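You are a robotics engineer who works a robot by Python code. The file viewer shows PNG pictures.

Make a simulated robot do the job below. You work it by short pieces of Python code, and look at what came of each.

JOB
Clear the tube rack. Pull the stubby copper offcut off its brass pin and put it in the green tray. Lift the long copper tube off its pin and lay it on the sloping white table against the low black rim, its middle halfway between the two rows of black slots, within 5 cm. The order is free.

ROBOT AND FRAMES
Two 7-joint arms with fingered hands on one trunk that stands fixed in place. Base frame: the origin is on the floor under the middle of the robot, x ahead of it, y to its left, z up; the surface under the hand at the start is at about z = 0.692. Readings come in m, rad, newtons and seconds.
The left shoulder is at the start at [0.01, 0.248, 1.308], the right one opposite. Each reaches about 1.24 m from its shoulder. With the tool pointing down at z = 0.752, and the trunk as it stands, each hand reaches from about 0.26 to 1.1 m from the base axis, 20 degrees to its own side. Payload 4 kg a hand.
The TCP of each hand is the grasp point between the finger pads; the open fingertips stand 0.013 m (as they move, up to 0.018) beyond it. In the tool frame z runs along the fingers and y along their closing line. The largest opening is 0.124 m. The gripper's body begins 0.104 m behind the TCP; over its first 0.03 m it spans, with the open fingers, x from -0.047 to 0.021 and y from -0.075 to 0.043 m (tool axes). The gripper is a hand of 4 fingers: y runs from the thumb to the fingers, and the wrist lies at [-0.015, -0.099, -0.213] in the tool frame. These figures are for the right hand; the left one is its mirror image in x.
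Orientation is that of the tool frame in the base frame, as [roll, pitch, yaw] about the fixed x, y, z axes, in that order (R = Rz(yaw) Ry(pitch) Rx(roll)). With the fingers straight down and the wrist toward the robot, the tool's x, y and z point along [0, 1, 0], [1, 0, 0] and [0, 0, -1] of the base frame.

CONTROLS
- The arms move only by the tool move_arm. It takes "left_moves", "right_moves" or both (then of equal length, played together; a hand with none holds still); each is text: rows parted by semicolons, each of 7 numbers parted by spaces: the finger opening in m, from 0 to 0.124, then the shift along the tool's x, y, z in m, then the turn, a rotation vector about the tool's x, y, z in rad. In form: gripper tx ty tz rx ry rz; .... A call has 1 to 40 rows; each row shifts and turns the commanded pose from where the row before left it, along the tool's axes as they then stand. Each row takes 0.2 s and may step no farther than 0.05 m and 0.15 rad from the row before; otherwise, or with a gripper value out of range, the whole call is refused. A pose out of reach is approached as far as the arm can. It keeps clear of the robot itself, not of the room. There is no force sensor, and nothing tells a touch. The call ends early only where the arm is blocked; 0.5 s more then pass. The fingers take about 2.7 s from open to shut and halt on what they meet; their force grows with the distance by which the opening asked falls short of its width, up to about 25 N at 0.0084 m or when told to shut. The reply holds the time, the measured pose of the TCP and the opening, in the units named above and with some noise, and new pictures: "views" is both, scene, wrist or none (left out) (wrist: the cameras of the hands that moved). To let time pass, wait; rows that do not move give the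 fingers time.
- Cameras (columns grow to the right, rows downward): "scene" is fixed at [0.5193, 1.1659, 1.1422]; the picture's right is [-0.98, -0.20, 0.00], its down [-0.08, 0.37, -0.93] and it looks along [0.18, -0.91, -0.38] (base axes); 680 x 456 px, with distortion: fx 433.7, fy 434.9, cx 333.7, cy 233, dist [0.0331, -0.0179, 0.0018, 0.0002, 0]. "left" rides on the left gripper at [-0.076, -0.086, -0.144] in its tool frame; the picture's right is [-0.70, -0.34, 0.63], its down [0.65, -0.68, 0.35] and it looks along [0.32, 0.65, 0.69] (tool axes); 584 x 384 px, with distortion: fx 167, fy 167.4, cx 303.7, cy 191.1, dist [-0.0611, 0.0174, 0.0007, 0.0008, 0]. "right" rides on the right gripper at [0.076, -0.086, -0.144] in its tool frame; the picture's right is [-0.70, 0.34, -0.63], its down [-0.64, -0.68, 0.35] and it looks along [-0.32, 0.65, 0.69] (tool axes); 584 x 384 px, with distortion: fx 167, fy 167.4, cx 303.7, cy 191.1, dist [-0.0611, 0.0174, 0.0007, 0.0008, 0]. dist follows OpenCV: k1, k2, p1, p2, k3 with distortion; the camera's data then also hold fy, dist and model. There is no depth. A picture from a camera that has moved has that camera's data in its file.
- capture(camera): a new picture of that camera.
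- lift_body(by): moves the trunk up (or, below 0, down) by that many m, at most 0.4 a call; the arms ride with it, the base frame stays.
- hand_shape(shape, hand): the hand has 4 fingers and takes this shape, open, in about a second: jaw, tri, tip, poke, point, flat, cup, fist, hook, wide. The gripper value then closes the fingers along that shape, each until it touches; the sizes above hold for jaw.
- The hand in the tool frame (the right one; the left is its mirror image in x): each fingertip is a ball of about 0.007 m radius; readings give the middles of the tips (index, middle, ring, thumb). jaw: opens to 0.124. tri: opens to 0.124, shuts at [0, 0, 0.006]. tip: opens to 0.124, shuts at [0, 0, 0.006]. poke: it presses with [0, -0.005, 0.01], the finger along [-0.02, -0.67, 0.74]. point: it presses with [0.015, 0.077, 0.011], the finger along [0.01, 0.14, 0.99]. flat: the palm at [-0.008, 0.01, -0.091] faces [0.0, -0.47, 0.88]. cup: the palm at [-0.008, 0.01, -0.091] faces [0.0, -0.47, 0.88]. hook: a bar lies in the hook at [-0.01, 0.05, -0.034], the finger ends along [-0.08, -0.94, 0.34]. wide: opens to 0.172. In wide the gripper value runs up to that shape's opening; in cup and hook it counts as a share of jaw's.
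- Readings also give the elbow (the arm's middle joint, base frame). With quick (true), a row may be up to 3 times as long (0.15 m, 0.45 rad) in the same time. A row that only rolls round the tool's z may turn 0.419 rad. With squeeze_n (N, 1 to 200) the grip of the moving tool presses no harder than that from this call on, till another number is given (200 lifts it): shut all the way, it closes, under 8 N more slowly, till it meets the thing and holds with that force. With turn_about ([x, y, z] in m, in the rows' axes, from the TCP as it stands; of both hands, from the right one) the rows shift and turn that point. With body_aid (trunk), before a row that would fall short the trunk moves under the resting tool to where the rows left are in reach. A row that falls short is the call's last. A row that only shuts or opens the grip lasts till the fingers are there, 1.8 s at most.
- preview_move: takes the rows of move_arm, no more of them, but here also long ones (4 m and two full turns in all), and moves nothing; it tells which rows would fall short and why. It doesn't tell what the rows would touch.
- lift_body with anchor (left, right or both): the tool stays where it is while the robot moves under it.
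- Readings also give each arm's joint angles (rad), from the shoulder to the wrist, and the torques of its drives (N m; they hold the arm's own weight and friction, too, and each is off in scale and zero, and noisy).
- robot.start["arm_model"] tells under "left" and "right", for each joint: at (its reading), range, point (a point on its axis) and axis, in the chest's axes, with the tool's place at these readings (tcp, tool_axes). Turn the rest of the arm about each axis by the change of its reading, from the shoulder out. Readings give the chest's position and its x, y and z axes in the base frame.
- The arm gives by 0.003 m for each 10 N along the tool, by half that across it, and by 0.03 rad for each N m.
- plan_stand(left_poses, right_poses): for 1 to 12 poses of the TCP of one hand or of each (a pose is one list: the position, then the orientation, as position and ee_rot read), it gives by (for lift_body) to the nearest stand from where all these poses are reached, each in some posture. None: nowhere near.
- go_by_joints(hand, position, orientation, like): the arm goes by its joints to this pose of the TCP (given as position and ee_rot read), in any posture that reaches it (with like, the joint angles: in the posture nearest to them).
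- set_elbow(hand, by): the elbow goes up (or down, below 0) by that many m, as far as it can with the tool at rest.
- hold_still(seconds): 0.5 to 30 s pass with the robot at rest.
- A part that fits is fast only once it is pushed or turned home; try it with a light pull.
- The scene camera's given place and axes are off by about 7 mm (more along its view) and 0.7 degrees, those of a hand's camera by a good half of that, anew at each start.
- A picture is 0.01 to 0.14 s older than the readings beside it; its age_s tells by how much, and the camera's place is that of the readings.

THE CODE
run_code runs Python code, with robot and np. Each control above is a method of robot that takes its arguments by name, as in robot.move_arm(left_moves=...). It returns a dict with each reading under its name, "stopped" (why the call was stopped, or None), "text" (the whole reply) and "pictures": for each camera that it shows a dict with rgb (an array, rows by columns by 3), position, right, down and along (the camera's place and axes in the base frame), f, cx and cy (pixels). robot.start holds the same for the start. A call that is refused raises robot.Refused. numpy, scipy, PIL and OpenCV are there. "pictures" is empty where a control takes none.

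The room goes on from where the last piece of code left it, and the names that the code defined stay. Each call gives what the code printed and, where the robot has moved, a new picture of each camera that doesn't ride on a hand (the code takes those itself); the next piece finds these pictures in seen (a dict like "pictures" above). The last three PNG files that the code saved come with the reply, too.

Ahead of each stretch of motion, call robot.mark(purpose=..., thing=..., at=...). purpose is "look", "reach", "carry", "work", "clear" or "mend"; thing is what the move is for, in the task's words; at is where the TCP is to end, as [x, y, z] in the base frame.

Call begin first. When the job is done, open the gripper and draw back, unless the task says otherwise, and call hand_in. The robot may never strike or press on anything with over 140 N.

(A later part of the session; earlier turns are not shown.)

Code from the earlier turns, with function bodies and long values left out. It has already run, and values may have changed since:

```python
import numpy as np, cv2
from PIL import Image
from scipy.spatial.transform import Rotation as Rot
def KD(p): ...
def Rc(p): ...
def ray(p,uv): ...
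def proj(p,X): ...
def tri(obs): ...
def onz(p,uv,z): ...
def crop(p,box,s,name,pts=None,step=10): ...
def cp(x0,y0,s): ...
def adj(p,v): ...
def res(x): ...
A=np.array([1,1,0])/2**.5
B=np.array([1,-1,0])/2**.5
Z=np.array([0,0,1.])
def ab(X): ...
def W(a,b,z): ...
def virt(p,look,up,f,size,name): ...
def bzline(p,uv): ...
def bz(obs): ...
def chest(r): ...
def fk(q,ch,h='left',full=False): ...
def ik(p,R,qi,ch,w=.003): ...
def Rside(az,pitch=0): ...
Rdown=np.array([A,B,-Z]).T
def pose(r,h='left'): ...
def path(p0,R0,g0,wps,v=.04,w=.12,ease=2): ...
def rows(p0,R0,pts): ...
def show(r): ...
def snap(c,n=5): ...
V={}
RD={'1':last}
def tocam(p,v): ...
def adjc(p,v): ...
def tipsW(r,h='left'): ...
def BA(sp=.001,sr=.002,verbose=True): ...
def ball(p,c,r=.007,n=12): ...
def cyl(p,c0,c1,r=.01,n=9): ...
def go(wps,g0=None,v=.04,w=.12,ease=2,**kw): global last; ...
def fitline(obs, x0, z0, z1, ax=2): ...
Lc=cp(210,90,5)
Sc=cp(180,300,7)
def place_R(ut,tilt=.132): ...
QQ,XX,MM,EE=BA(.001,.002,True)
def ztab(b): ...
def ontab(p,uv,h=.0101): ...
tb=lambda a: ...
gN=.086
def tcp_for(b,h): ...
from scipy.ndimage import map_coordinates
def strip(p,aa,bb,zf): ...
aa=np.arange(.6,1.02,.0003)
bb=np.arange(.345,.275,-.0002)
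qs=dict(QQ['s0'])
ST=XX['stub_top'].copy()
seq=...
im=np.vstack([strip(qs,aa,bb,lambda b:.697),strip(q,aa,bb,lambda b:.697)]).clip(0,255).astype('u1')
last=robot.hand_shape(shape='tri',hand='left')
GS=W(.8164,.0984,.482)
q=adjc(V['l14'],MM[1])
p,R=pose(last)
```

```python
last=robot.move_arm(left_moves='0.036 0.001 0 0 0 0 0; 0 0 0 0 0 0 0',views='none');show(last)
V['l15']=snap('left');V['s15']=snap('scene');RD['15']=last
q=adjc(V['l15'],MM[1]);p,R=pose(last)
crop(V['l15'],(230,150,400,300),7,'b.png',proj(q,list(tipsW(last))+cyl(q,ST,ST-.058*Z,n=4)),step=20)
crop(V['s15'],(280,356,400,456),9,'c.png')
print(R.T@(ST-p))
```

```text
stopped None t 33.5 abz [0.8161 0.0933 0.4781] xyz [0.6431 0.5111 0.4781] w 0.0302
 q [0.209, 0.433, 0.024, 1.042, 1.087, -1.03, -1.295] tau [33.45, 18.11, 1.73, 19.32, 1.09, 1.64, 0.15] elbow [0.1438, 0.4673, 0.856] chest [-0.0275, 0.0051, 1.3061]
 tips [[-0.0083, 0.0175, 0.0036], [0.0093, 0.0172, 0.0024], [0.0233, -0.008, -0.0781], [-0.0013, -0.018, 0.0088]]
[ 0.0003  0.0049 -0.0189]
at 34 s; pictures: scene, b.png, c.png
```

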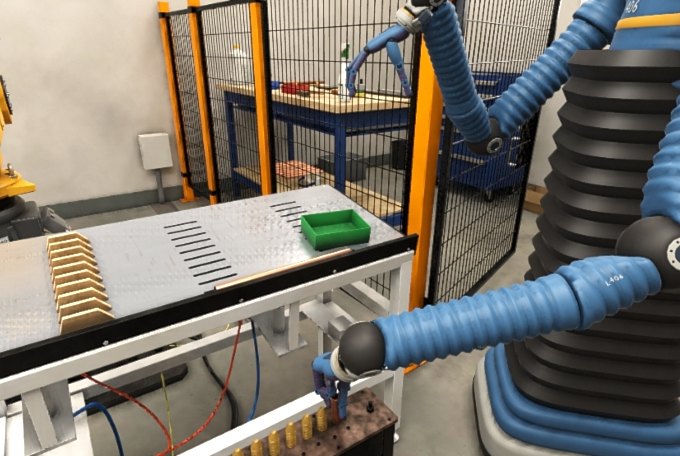

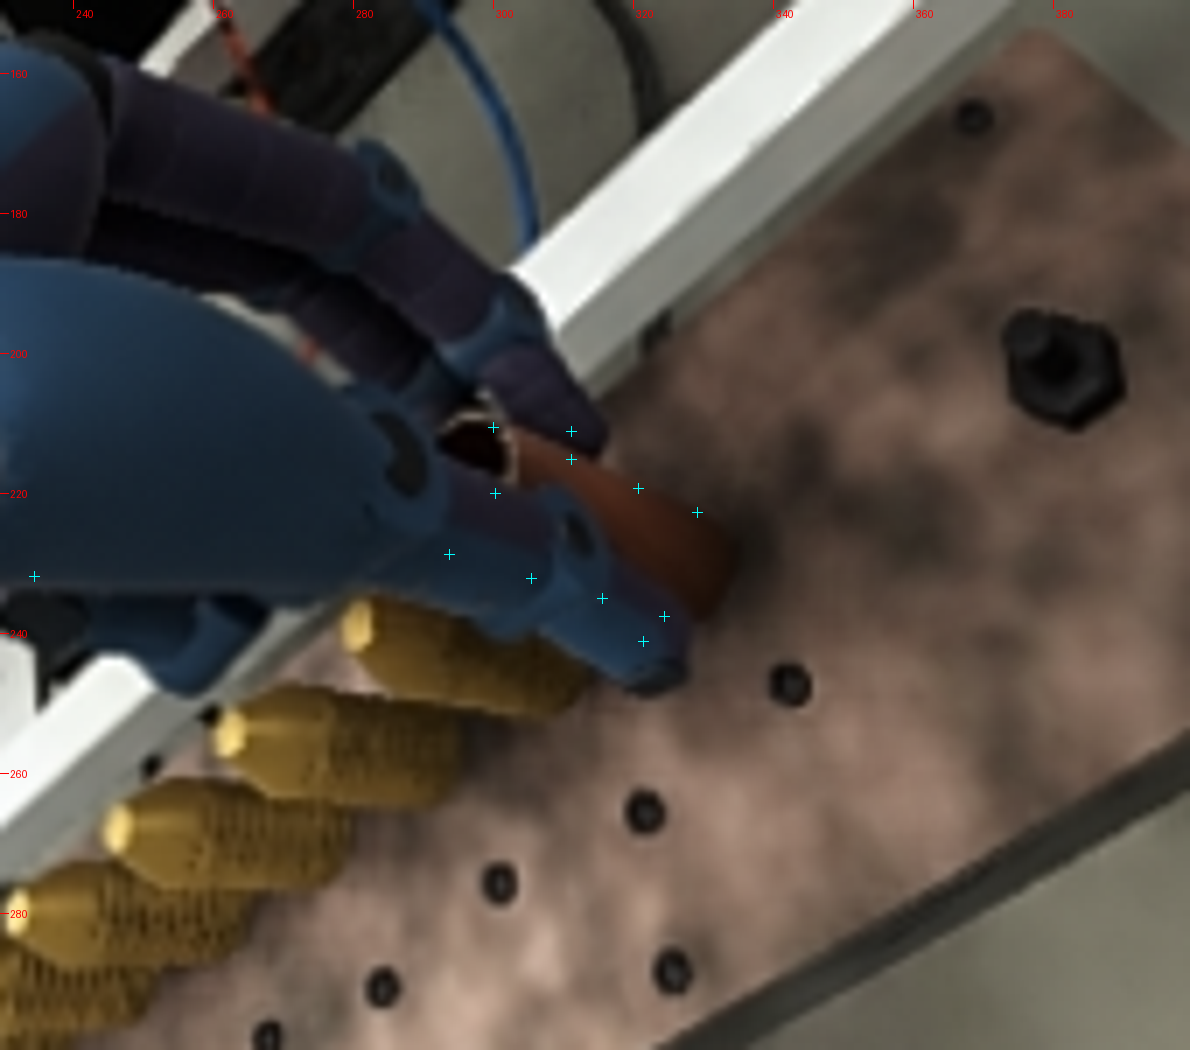

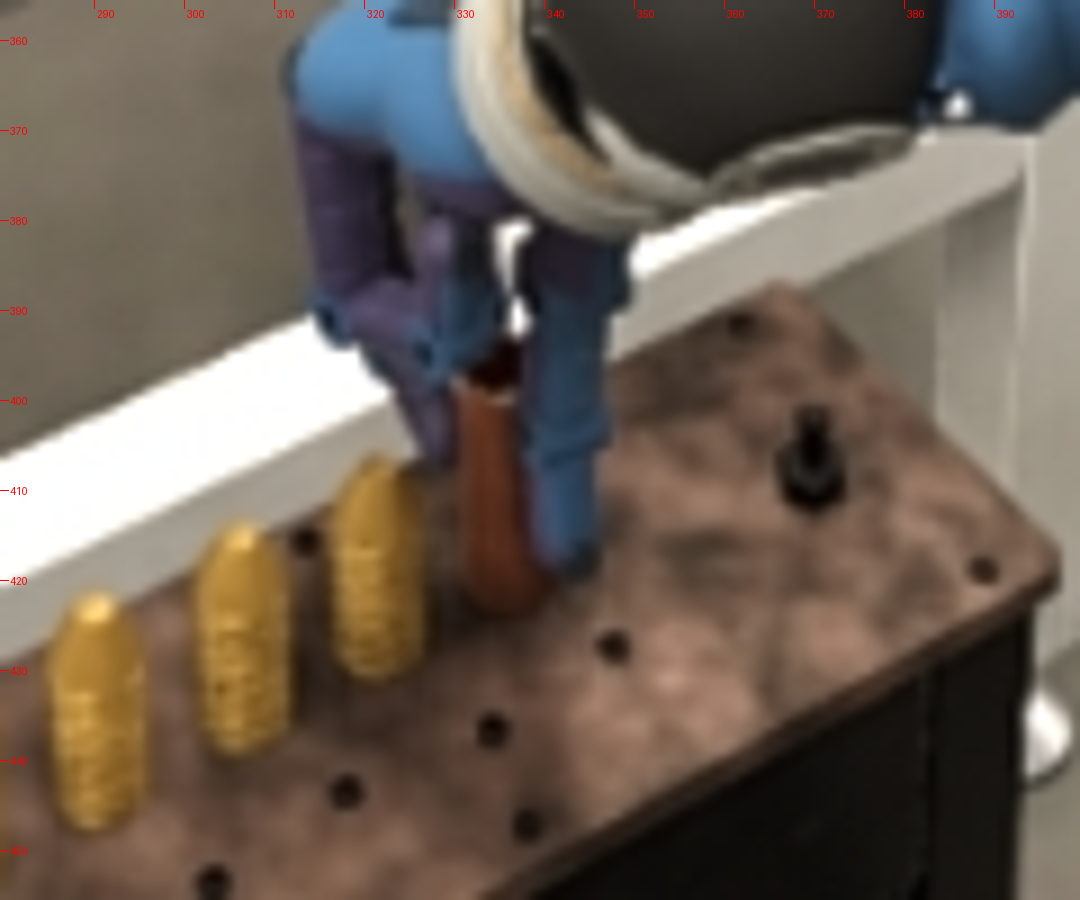

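```python
p3,R3=pose(RD['3'])
def ontool(cam,uv,x,p,R):
    o,d=ray(cam,uv);o=R.T@(o-p);d=R.T@d;return o+d*(x-o[0])/d[0]
for nm,uv,x in [('thumb IP',Sc(438,665),-.009),('thumb MCP',Sc(572,711),-.011),('index DIP',Sc(290,740),-.017),('index PIP',Sc(347,818),-.018)]:
    print(nm,ontool(QQ['s0'],uv,x,p3,R3))
q3=adjc(V['l3'],MM[1])
for nm,a,b in [('thumb IP',Sc(438,665),Lc(503,660)),('thumb MCP',Sc(572,711),Lc(378,605)),('index DIP',Sc(290,740),Lc(474,522)),('index PIP',Sc(347,818),Lc(381,433))]:
    X,e=tri([(QQ['s0'],a),(q3,b)]);print(nm,R3.T@(X-p3),e)
print(RD['3']['left_fingertips'])
print(pose(last)[1].T@Z, Rot.from_matrix(pose(last)[1]@Rdown.T).as_rotvec())
ch=chest(last);qq=np.array(last['left_joint angles']);p,R,pts_,axs=fk(qq,ch,full=True)
J=np.array([np.r_[np.cross(axs[i],p-pts_[i]),axs[i]] for i in range(7)])
dt=np.array(last['left_joint torques'])-np.array(RD['14']['left_joint torques'])
w=np.linalg.lstsq(J,dt,rcond=None)[0];print(ab(w[:3]),ab(w[3:]), ab(np.linalg.lstsq(J[:,:3],dt,rcond=None)[0]))
```

```text
thumb IP [-0.009  -0.0075 -0.0164]
thumb MCP [-0.011  -0.0113 -0.0546]
index DIP [-0.017   0.033  -0.0101]
index PIP [-0.018   0.0435 -0.038 ]
thumb IP [-0.0118 -0.0056 -0.0185] [0.0002, 0.0002]
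thumb MCP [-0.0156 -0.0079 -0.0579] [0.0001, 0.0001]
index DIP [-0.0168  0.0334 -0.0108] [0.0007, 0.0007]
index PIP [-0.0196  0.0449 -0.0399] [0.0006, 0.0006]
[[-0.0095, 0.0176, 0.0051], [0.0091, 0.0175, 0.0054], [0.0254, 0.0173, 0.0014], [-0.0001, -0.0149, 0.0084]]
[ 0.001   0.0126 -0.9999] [-0.0082 -0.0096  0.0026]
[ 5.3741 15.2591 -3.9068] [ 1.1462 -0.578  -0.2149] [ 4.2876 13.9455 -4.2091]
at 34 s; pictures: none, as the robot has not moved
```

```python
def Rtilt(tl): return np.array([A,B*np.cos(tl)+Z*np.sin(tl),-Z*np.cos(tl)+B*np.sin(tl)]).T
pc,Rc_=pose(RD['14']);pc=pc+Rc_@np.array([.001,0,0])
G2=W(.8160,.0952,.479);Rs=Rtilt(.31)
robot.mark(purpose='mend',thing='stubby copper offcut',at=[float(x) for x in G2])
seq=[(pc,Rc_,.043)]+path(pc,Rc_,.043,[(G2,Rs,.04)],.02,.1,1)
last=robot.move_arm(left_moves=rows(pc,Rc_,seq),views='none');show(last)
V['l16']=snap('left');V['s16']=snap('scene');RD['16']=last
q=adjc(V['l16'],MM[1]);p,R=pose(last)
print(Rot.from_matrix(R@Rs.T).as_rotvec())
crop(V['l16'],(230,150,400,300),7,'b.png',proj(q,[XX[k] for k in XX if k[:3] in('hol','pin','stu')]+list(tipsW(last))+cyl(q,ST,ST-.058*Z,n=4)),step=20)
crop(V['s16'],(280,356,400,456),9,'c.png')
```

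```text
stopped None t 36.0 abz [0.8183 0.0947 0.4781] xyz [0.6456 0.5117 0.4781] w 0.0418
 q [0.192, 0.393, 0.182, 0.946, 1.398, -1.063, -1.641] tau [24.24, 26.42, 2.03, 13.78, 0.08, 0.33, 0.43] elbow [0.1344, 0.4527, 0.8461] chest [-0.0248, 0.0041, 1.3054]
 tips [[-0.0085, 0.027, 0.005], [0.0092, 0.0265, 0.0036], [0.0238, -0.0114, -0.0668], [-0.0001, -0.0286, 0.0063]]
[ 0.0052 -0.0033 -0.0064]
at 36 s; pictures: scene, b.png, c.png
```

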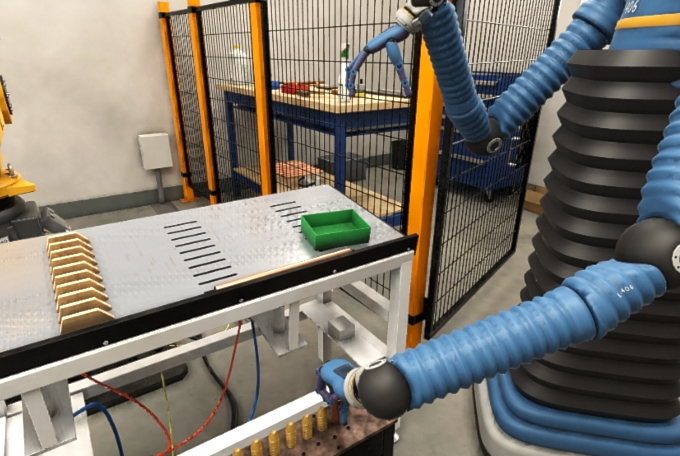

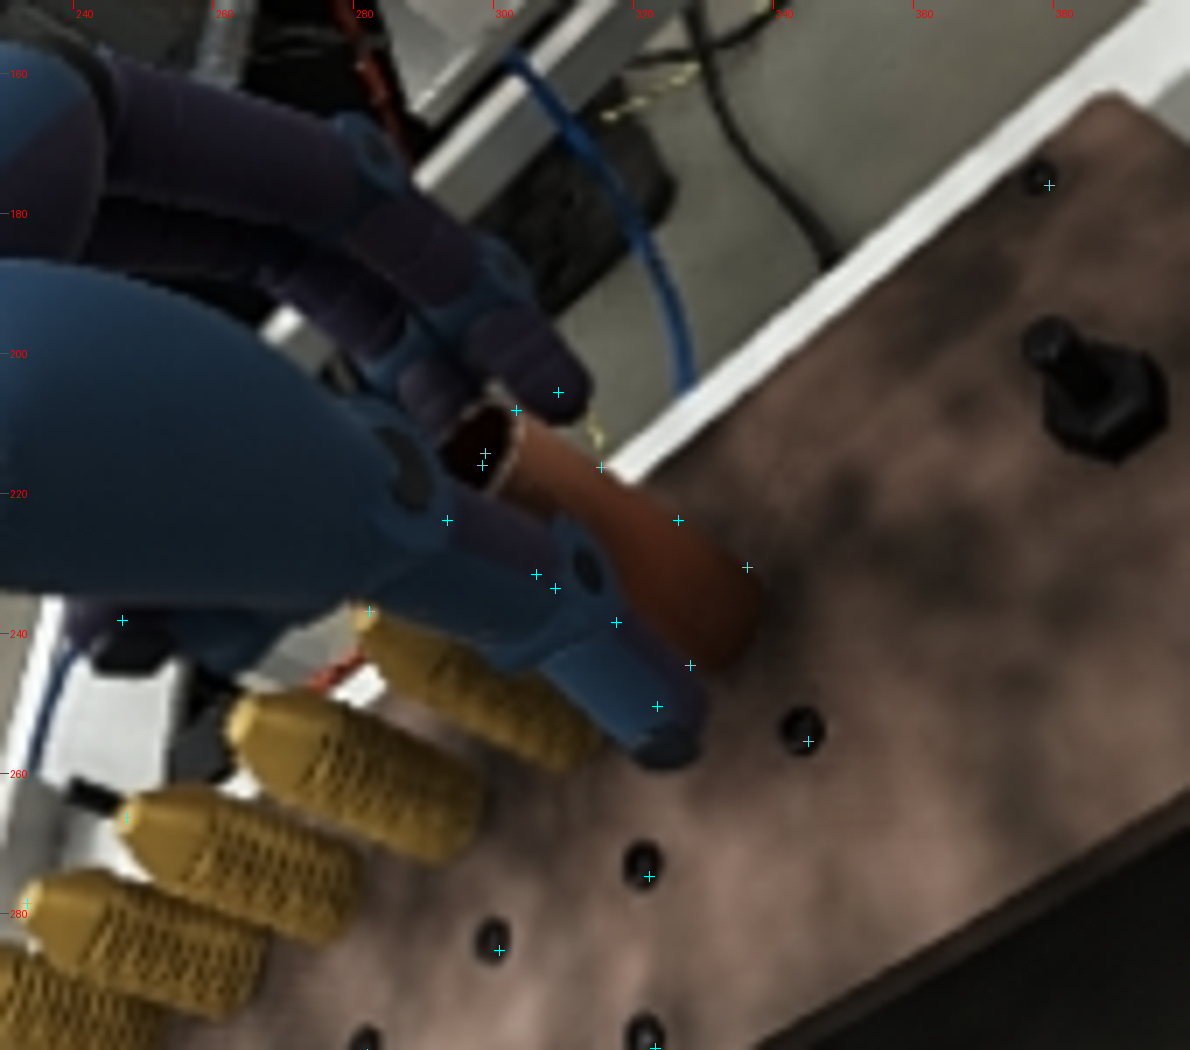

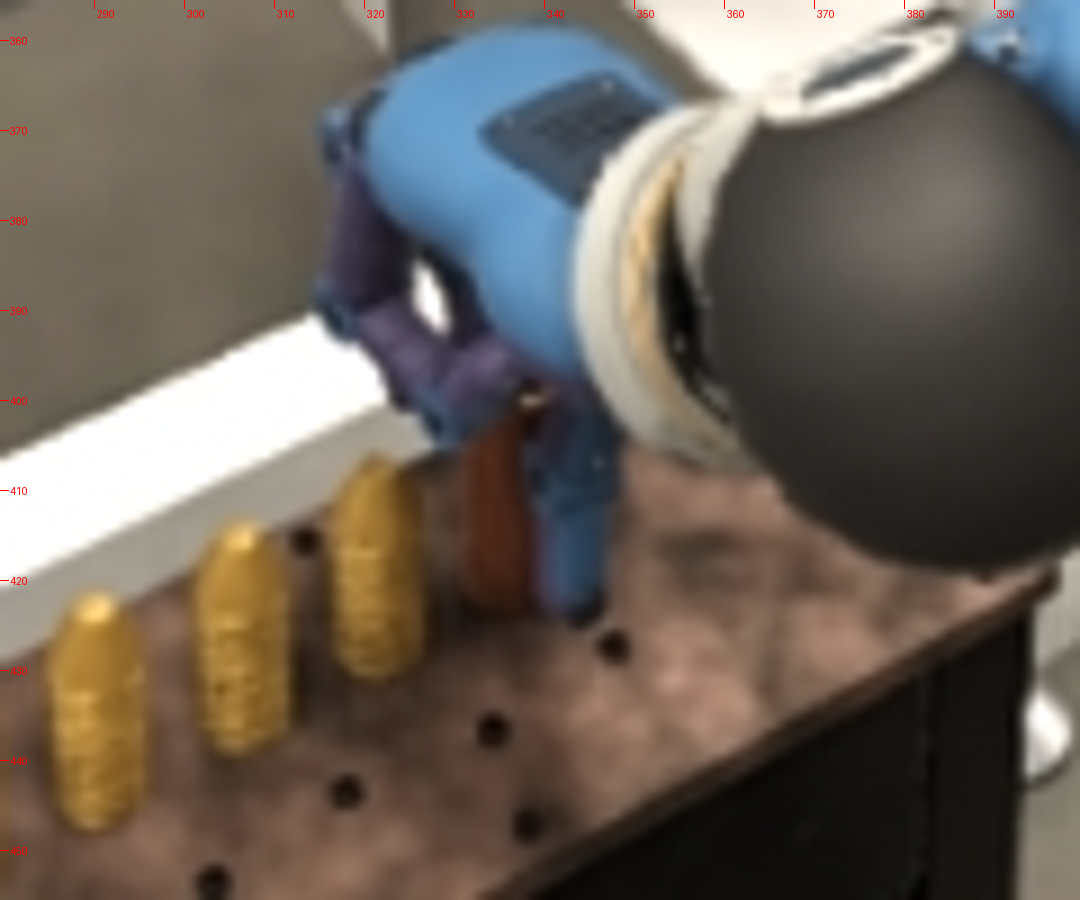

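```python
d=R.T@W(-.0022,.0008,0)
last=robot.move_arm(left_moves='0.036 %f %f %f 0 0 0; 0 0 0 0 0 0 0'%tuple(d),views='none');show(last)
def wrench(r,r0):
    qq=np.array(r['left_joint angles']);p,R,pts_,axs=fk(qq,chest(r),full=True)
    J=np.array([np.r_[np.cross(axs[i],p-pts_[i]),axs[i]] for i in range(7)])
    dt=np.array(r['left_joint torques'])-np.array(r0['left_joint torques'])
    return ab(np.linalg.lstsq(J[:,:3],dt,rcond=None)[0])
print(wrench(last,RD['16']))
V['l17']=snap('left');V['s17']=snap('scene');RD['17']=last
q=adjc(V['l17'],MM[1]);p,R=pose(last)
crop(V['l17'],(230,150,400,300),7,'b.png',proj(q,list(tipsW(last))+cyl(q,ST,ST-.058*Z,n=4)),step=20)
crop(V['s17'],(280,356,400,456),9,'c.png')
```

```text
stopped None t 37.9 abz [0.8159 0.0953 0.4786] xyz [0.6443 0.5095 0.4786] w 0.0212
 q [0.19, 0.391, 0.18, 0.953, 1.396, -1.061, -1.637] tau [22.9, 26.7, 1.44, 13.39, 0.41, 0.37, 0.25] elbow [0.1321, 0.4562, 0.8438] chest [-0.0248, 0.0041, 1.3053]
 tips [[-0.0091, 0.0135, 0.0049], [0.0097, 0.0136, 0.004], [0.0239, -0.0099, -0.0697], [0.001, -0.0192, 0.0078]]
[-1.1632 -1.0839  0.1235]
at 38 s; pictures: scene, b.png, c.png
```

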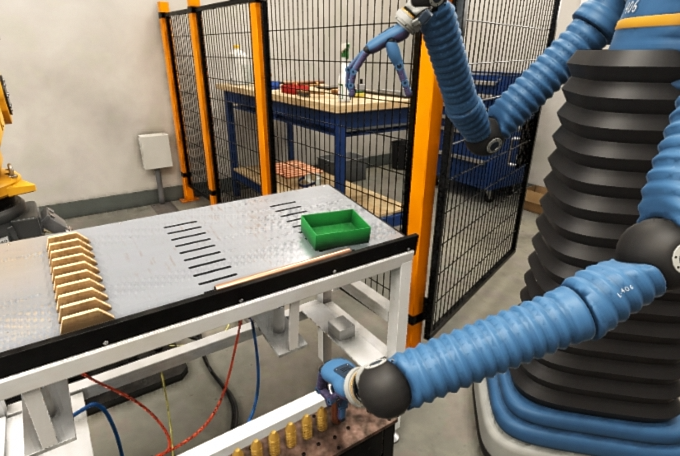

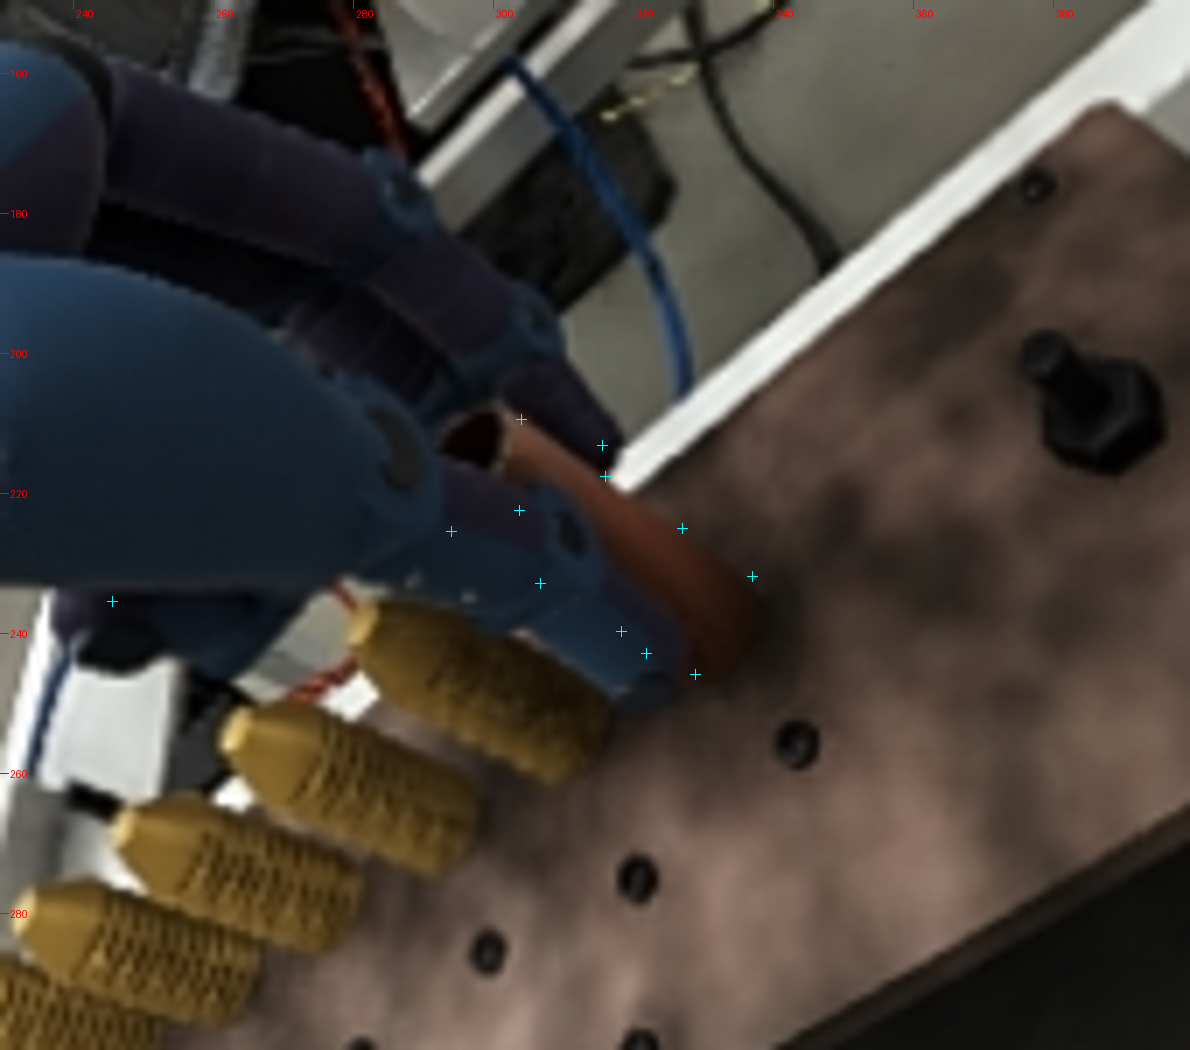

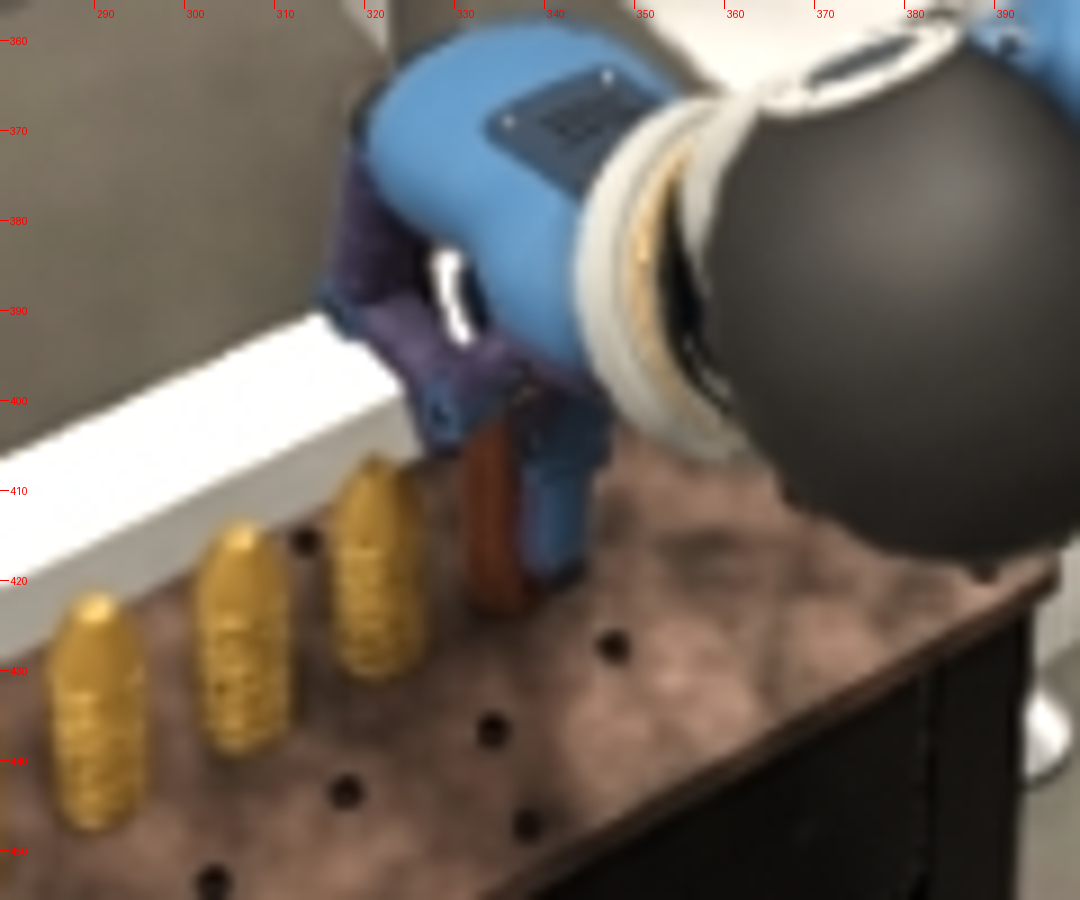

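```python
TC=np.mean([XX[k] for k in ['trayFL','trayFR','trayNL','trayNR']],axis=0);print(ab(TC))
robot.mark(purpose='work',thing='stubby copper offcut',at=[float(x) for x in p+.08*Z])
go([(p+.08*Z,R,0)],g0=0,v=.013,ease=2)
print(wrench(last,RD['16']))
V['l18']=snap('left');V['s18']=snap('scene');RD['18']=last
q=adjc(V['l18'],MM[1]);p17,R17=p,R;p,R=pose(last)
st_t=R17.T@(ST-p17);st_b=R17.T@(ST-.058*Z-p17)
crop(V['l18'],(230,150,400,300),7,'b.png',proj(q,cyl(q,p+R@st_t,p+R@st_b,n=4)),step=20)
crop(V['s18'],(280,326,400,446),9,'c.png',proj(QQ['s0'],cyl(QQ['s0'],p+R@st_t,p+R@st_b,n=4)))
```

```text
[0.6216 0.3975 0.7344]
stopped None t 40.1 abz [0.8162 0.0943 0.5585] xyz [0.6438 0.5105 0.5585] w 0.0184
 q [0.115, 0.433, 0.183, 1.197, 1.361, -1.1, -1.431] tau [20.9, 28.81, 3.83, 15.1, 0.26, 0.57, 0.28] elbow [0.1023, 0.4739, 0.8441] chest [-0.025, 0.0042, 1.3053]
 tips [[-0.0091, 0.0135, 0.0049], [0.0097, 0.0136, 0.004], [0.0241, -0.0061, -0.08], [-0.0002, -0.0163, 0.008]]
 n 9 err [ 0.0004 -0.0011 -0.0001] [-0.0028  0.     -0.001 ]
[-4.8894 -6.7087  5.6135]
at 40 s; pictures: scene, b.png, c.png
```

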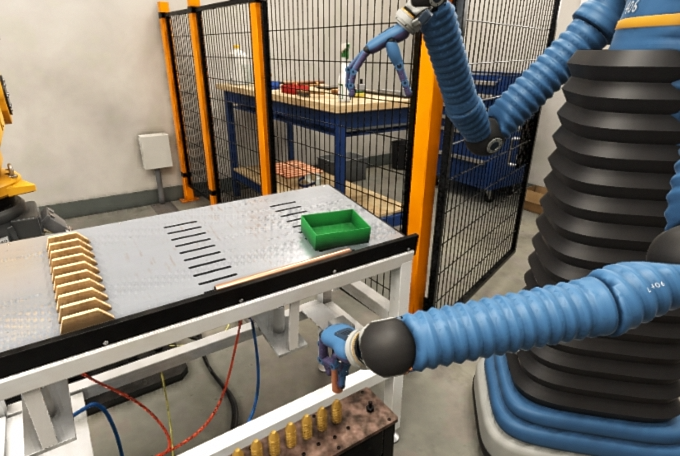

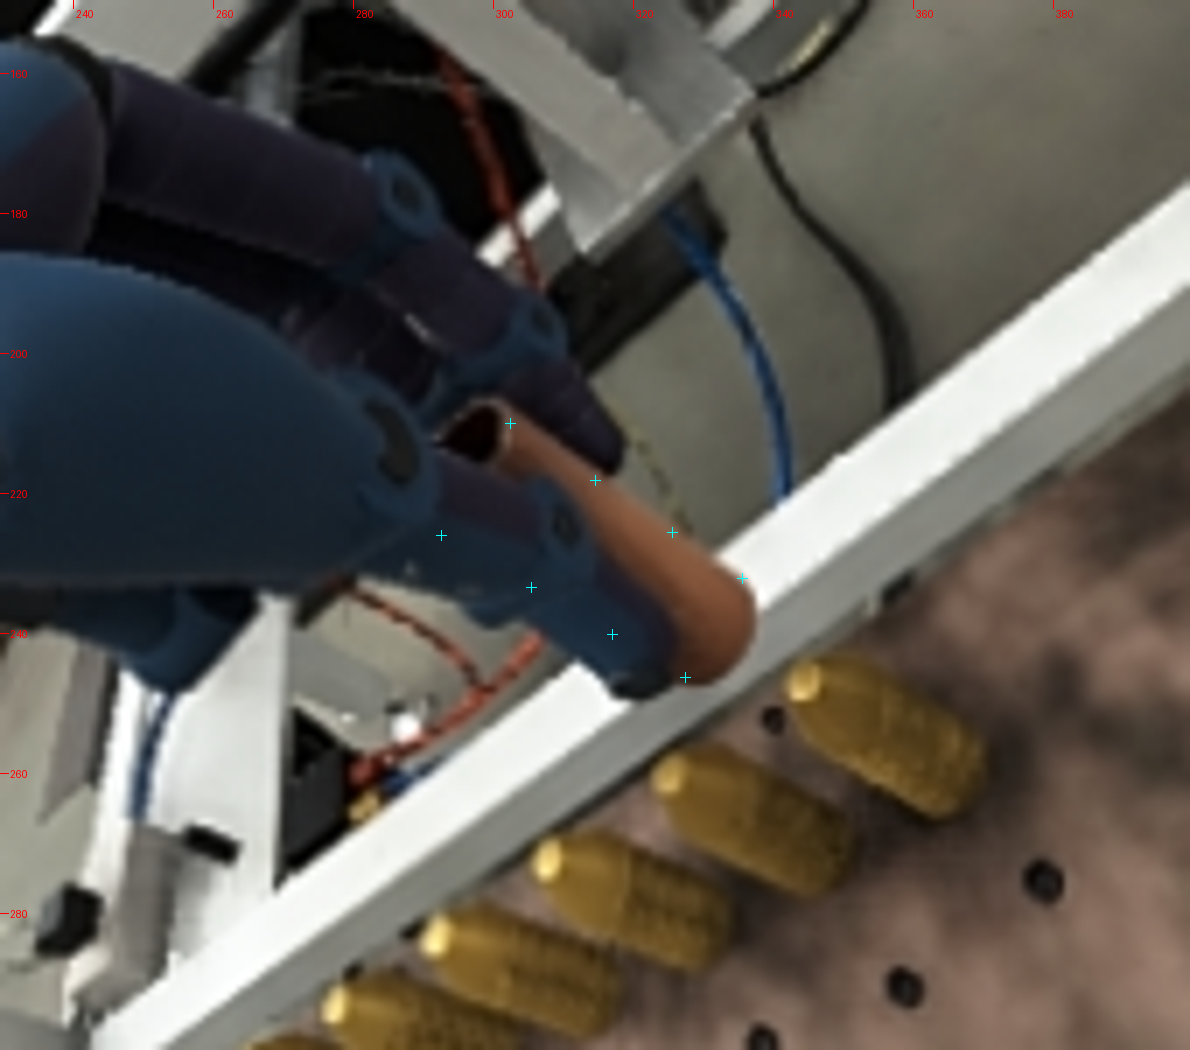

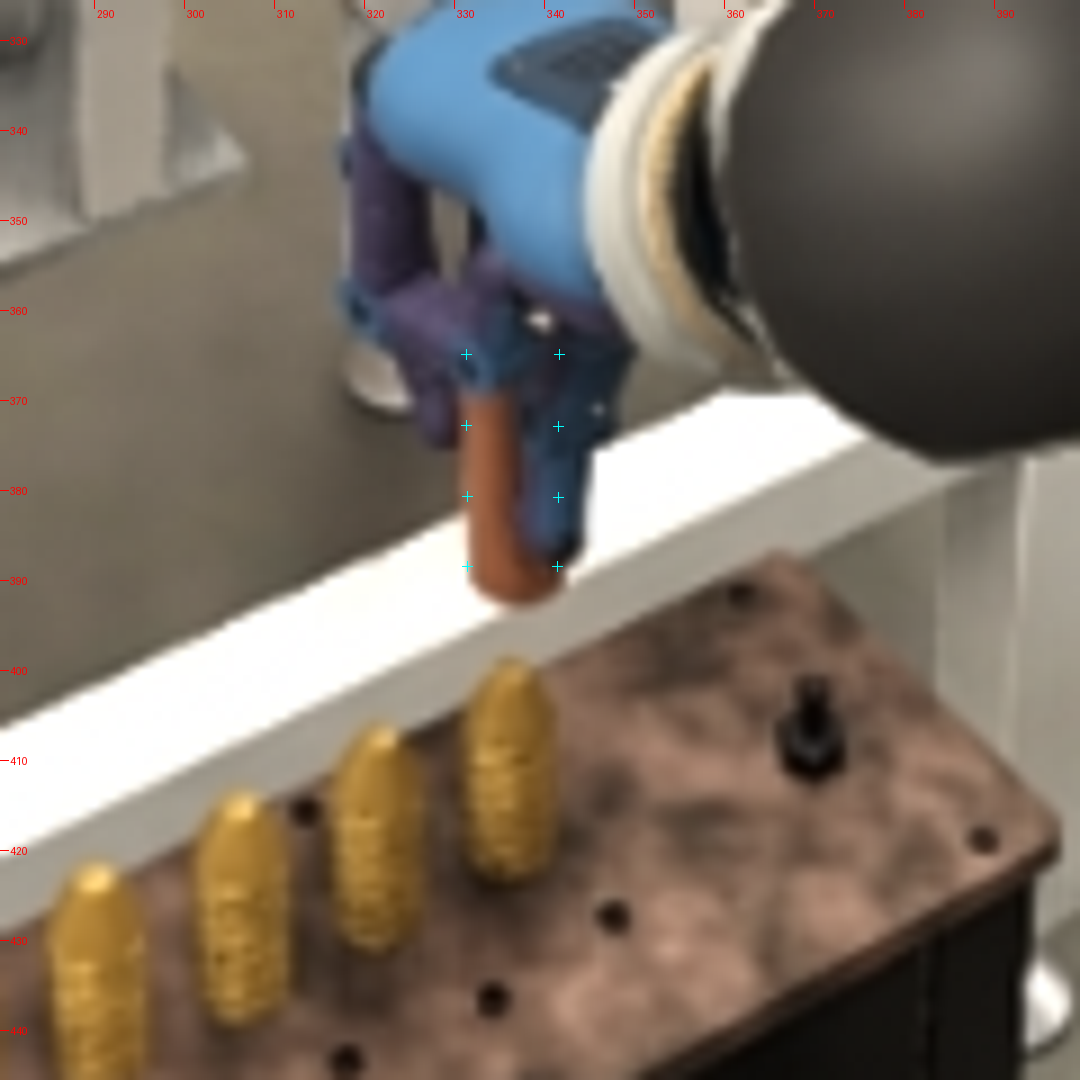

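```python
Lg=cp(230,150,7);Sg=cp(280,326,9)
Bt,e=tri([(QQ['s0'],Sg(518,572)),(q,Lg(710,630))]);print(ab(Bt),e,ab(p+R@st_b))
sb=st_b+R.T@W(0,-.001,0)
nT=np.array(-B*np.sin(.132)+Z*np.cos(.132))
FC=W(.622,.405,ztab(.405)+.003)
Rt=Rtilt(.49)
PT=FC-Rt@sb;print(ab(PT))
wps=[(W(.78,.15,.72),Rtilt(.35),0),(W(.68,.30,.81),Rtilt(.44),0),(PT+.045*nT,Rt,0)]
pts=path(p,R,0,wps,.04,.12)
for pp_,RR,g in pts: print(ab(pp_).round(3),ab(pp_+RR@sb).round(3))
pv=robot.preview_move(left_moves=rows(p,R,pts+[(PT,Rt,0)]))['text'];print(pv)
assert 'every row is in reach' in pv
robot.mark(purpose='carry',thing='stubby copper offcut',at=[float(x) for x in PT])
go(wps,g0=0,v=.04)
V['l19']=snap('left');V['s19']=snap('scene');RD['19']=last
q=adjc(V['l19'],MM[1]);p,R=pose(last)
crop(V['l19'],(200,110,460,350),5,'b.png',proj(q,cyl(q,p+R@st_t,p+R@sb,n=4)+[FC]+[XX[k] for k in XX if k[:4]=='tray']),step=20)
crop(V['s19'],(260,160,420,290),8,'c.png',proj(QQ['s0'],cyl(QQ['s0'],p+R@st_t,p+R@sb,n=4)+[FC]))
```

```text
[0.8168 0.0953 0.5199] [0.0009, 0.0009] [0.8167 0.097  0.519 ]
[0.6217 0.3962 0.7339]
[0.815 0.096 0.571] [0.816 0.098 0.532]
[0.813 0.1   0.596] [0.813 0.102 0.557]
[0.807 0.109 0.633] [0.807 0.112 0.593]
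[0.799 0.122 0.668] [0.799 0.124 0.628]
[0.788 0.138 0.701] [0.788 0.141 0.661]
[0.775 0.158 0.73 ] [0.775 0.162 0.691]
[0.759 0.182 0.755] [0.759 0.187 0.715]
[0.741 0.209 0.775] [0.741 0.214 0.736]
[0.722 0.237 0.792] [0.722 0.243 0.753]
[0.702 0.267 0.805] [0.702 0.274 0.766]
[0.681 0.299 0.81 ] [0.681 0.306 0.771]
[0.66  0.331 0.806] [0.66  0.338 0.767]
[0.64  0.361 0.795] [0.641 0.369 0.756]
[0.628 0.381 0.784] [0.628 0.389 0.746]
[0.622 0.39  0.778] [0.622 0.399 0.74 ]
every row is in reach
left fingertips at the last pose, as now bent (base frame): [[0.726, 0.142, 0.737], [0.738, 0.155, 0.737], [0.708, 0.206, 0.803], [0.714, 0.167, 0.72]]
stopped None t 43.6 abz [0.6221 0.3927 0.7809] xyz [0.7176 0.1622 0.7809] w 0.0182
 q [0.161, 0.232, -0.103, 1.752, 0.969, -0.967, -0.757] tau [24.96, 9.5, 3.4, 16.93, 0.33, 1.03, 0.43] elbow [0.1261, 0.3614, 0.8138] chest [-0.0252, 0.0023, 1.3049]
 tips [[-0.0091, 0.0135, 0.0049], [0.0097, 0.0136, 0.004], [0.0241, -0.0061, -0.08], [-0.0002, -0.0163, 0.008]]
 n 15 err [0.0004 0.0025 0.0024] [-0.0011  0.0017  0.0006]
at 44 s; pictures: scene, b.png, c.png
```

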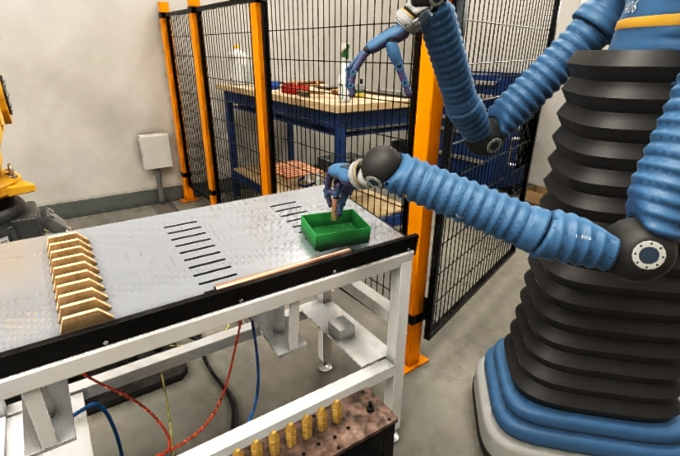

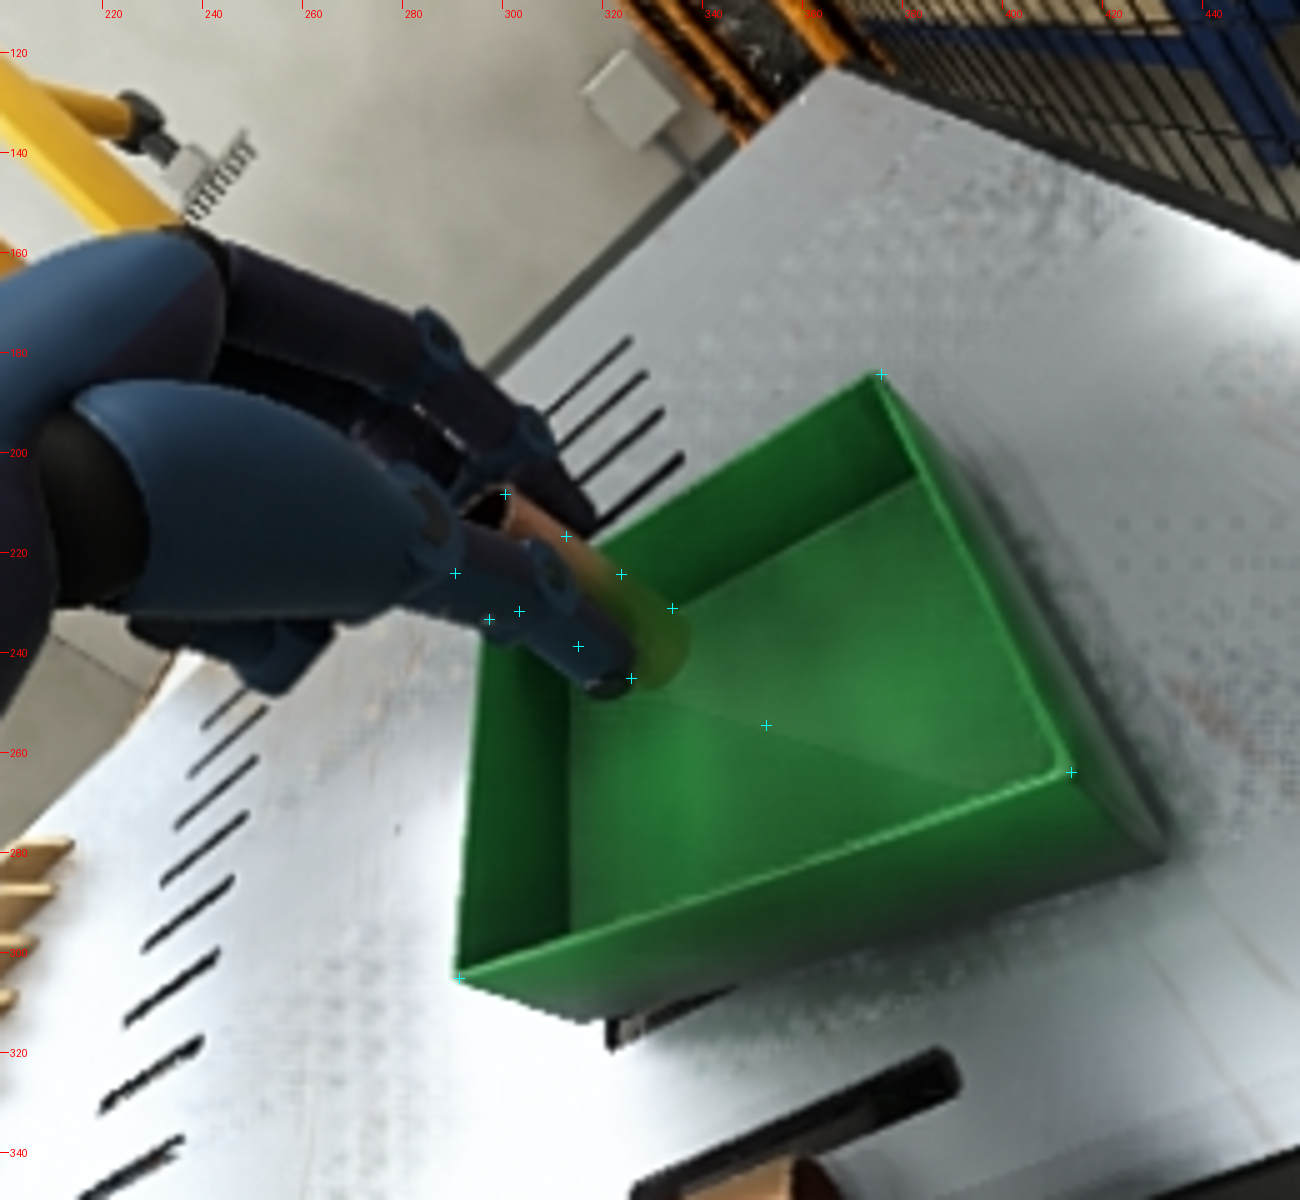

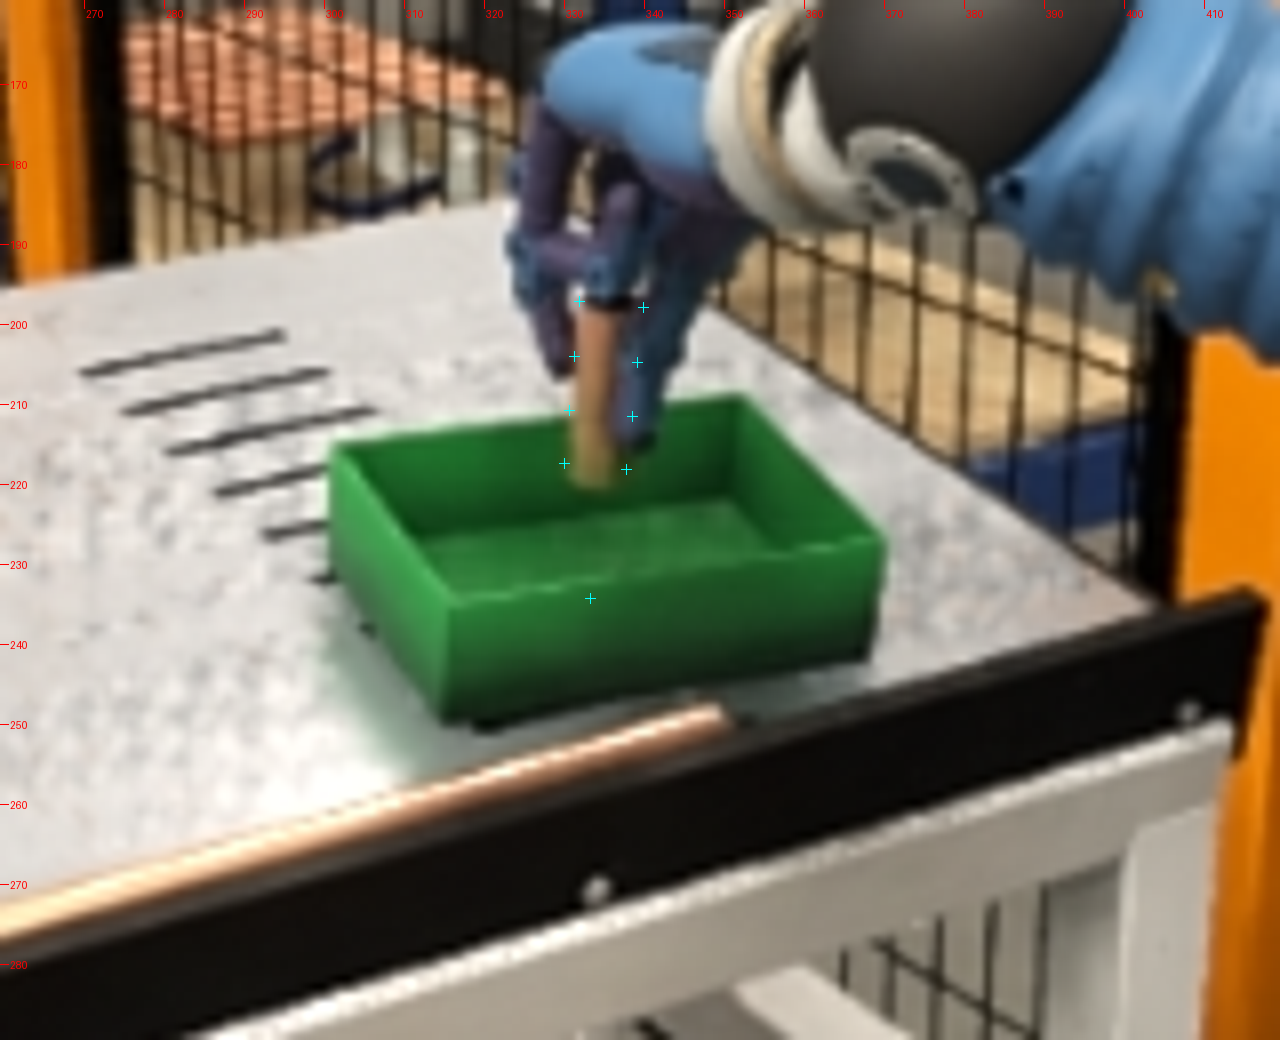

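```python
Lh=cp(200,110,5);Sh=cp(260,160,8)
X,e=tri([(QQ['s0'],Sh(735,498)),(q,Lh(919,474))]);X=ab(X);print(X,e,X[2]-ztab(X[1]))
X2,e=tri([(QQ['s0'],Sh(868,657)),(q,Lh(1167,858))]);X2=ab(X2);print(X2,e,X2[2]-ztab(X2[1]))
hf=float(np.clip(X[2]-ztab(X[1]),.002,.004));print(hf)
FC=W(.622,.405,ztab(.405)+hf);PT=FC-Rt@sb
go([(PT+.001*nT,Rt,0)],g0=0,v=.011,ease=2)
print(wrench(last,RD['19']))
V['l20']=snap('left');V['s20']=snap('scene');RD['20']=last
q=adjc(V['l20'],MM[1]);p,R=pose(last)
print('bottom above floor',(p+R@sb-FC)@nT)
crop(V['l20'],(200,110,460,350),5,'b.png',proj(q,cyl(q,p+R@st_t,p+R@sb,n=4)+[FC]+[XX[k] for k in XX if k[:4]=='tray']),step=20)
crop(V['s20'],(260,160,420,290),8,'c.png')
```

```text
[0.548  0.4311 0.7082] [0.0029, 0.0029] 0.012409989687522383
[0.5588 0.338  0.6837] [0.0002, 0.0002] 0.00025455537405205675
0.004
stopped None t 45.4 abz [0.6229 0.3955 0.7356] xyz [0.7201 0.1608 0.7356] w 0.0179
 q [0.15, 0.227, -0.119, 1.672, 1.011, -0.902, -0.84] tau [23.38, 7.97, 0.79, 14.75, -0.1, 0.67, 0.24] elbow [0.1206, 0.3596, 0.8109] chest [-0.0255, 0.0021, 1.305]
 tips [[-0.0091, 0.0135, 0.0049], [0.0097, 0.0136, 0.004], [0.0241, -0.0061, -0.08], [-0.0002, -0.0163, 0.008]]
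 n 7 err [ 0.0012 -0.0005 -0.0003] [-0.0025  0.0003  0.0006]
[-0.4015  4.3781 -4.7235]
bottom above floor 0.00082251925319916
at 45 s; pictures: scene, b.png, c.png
```

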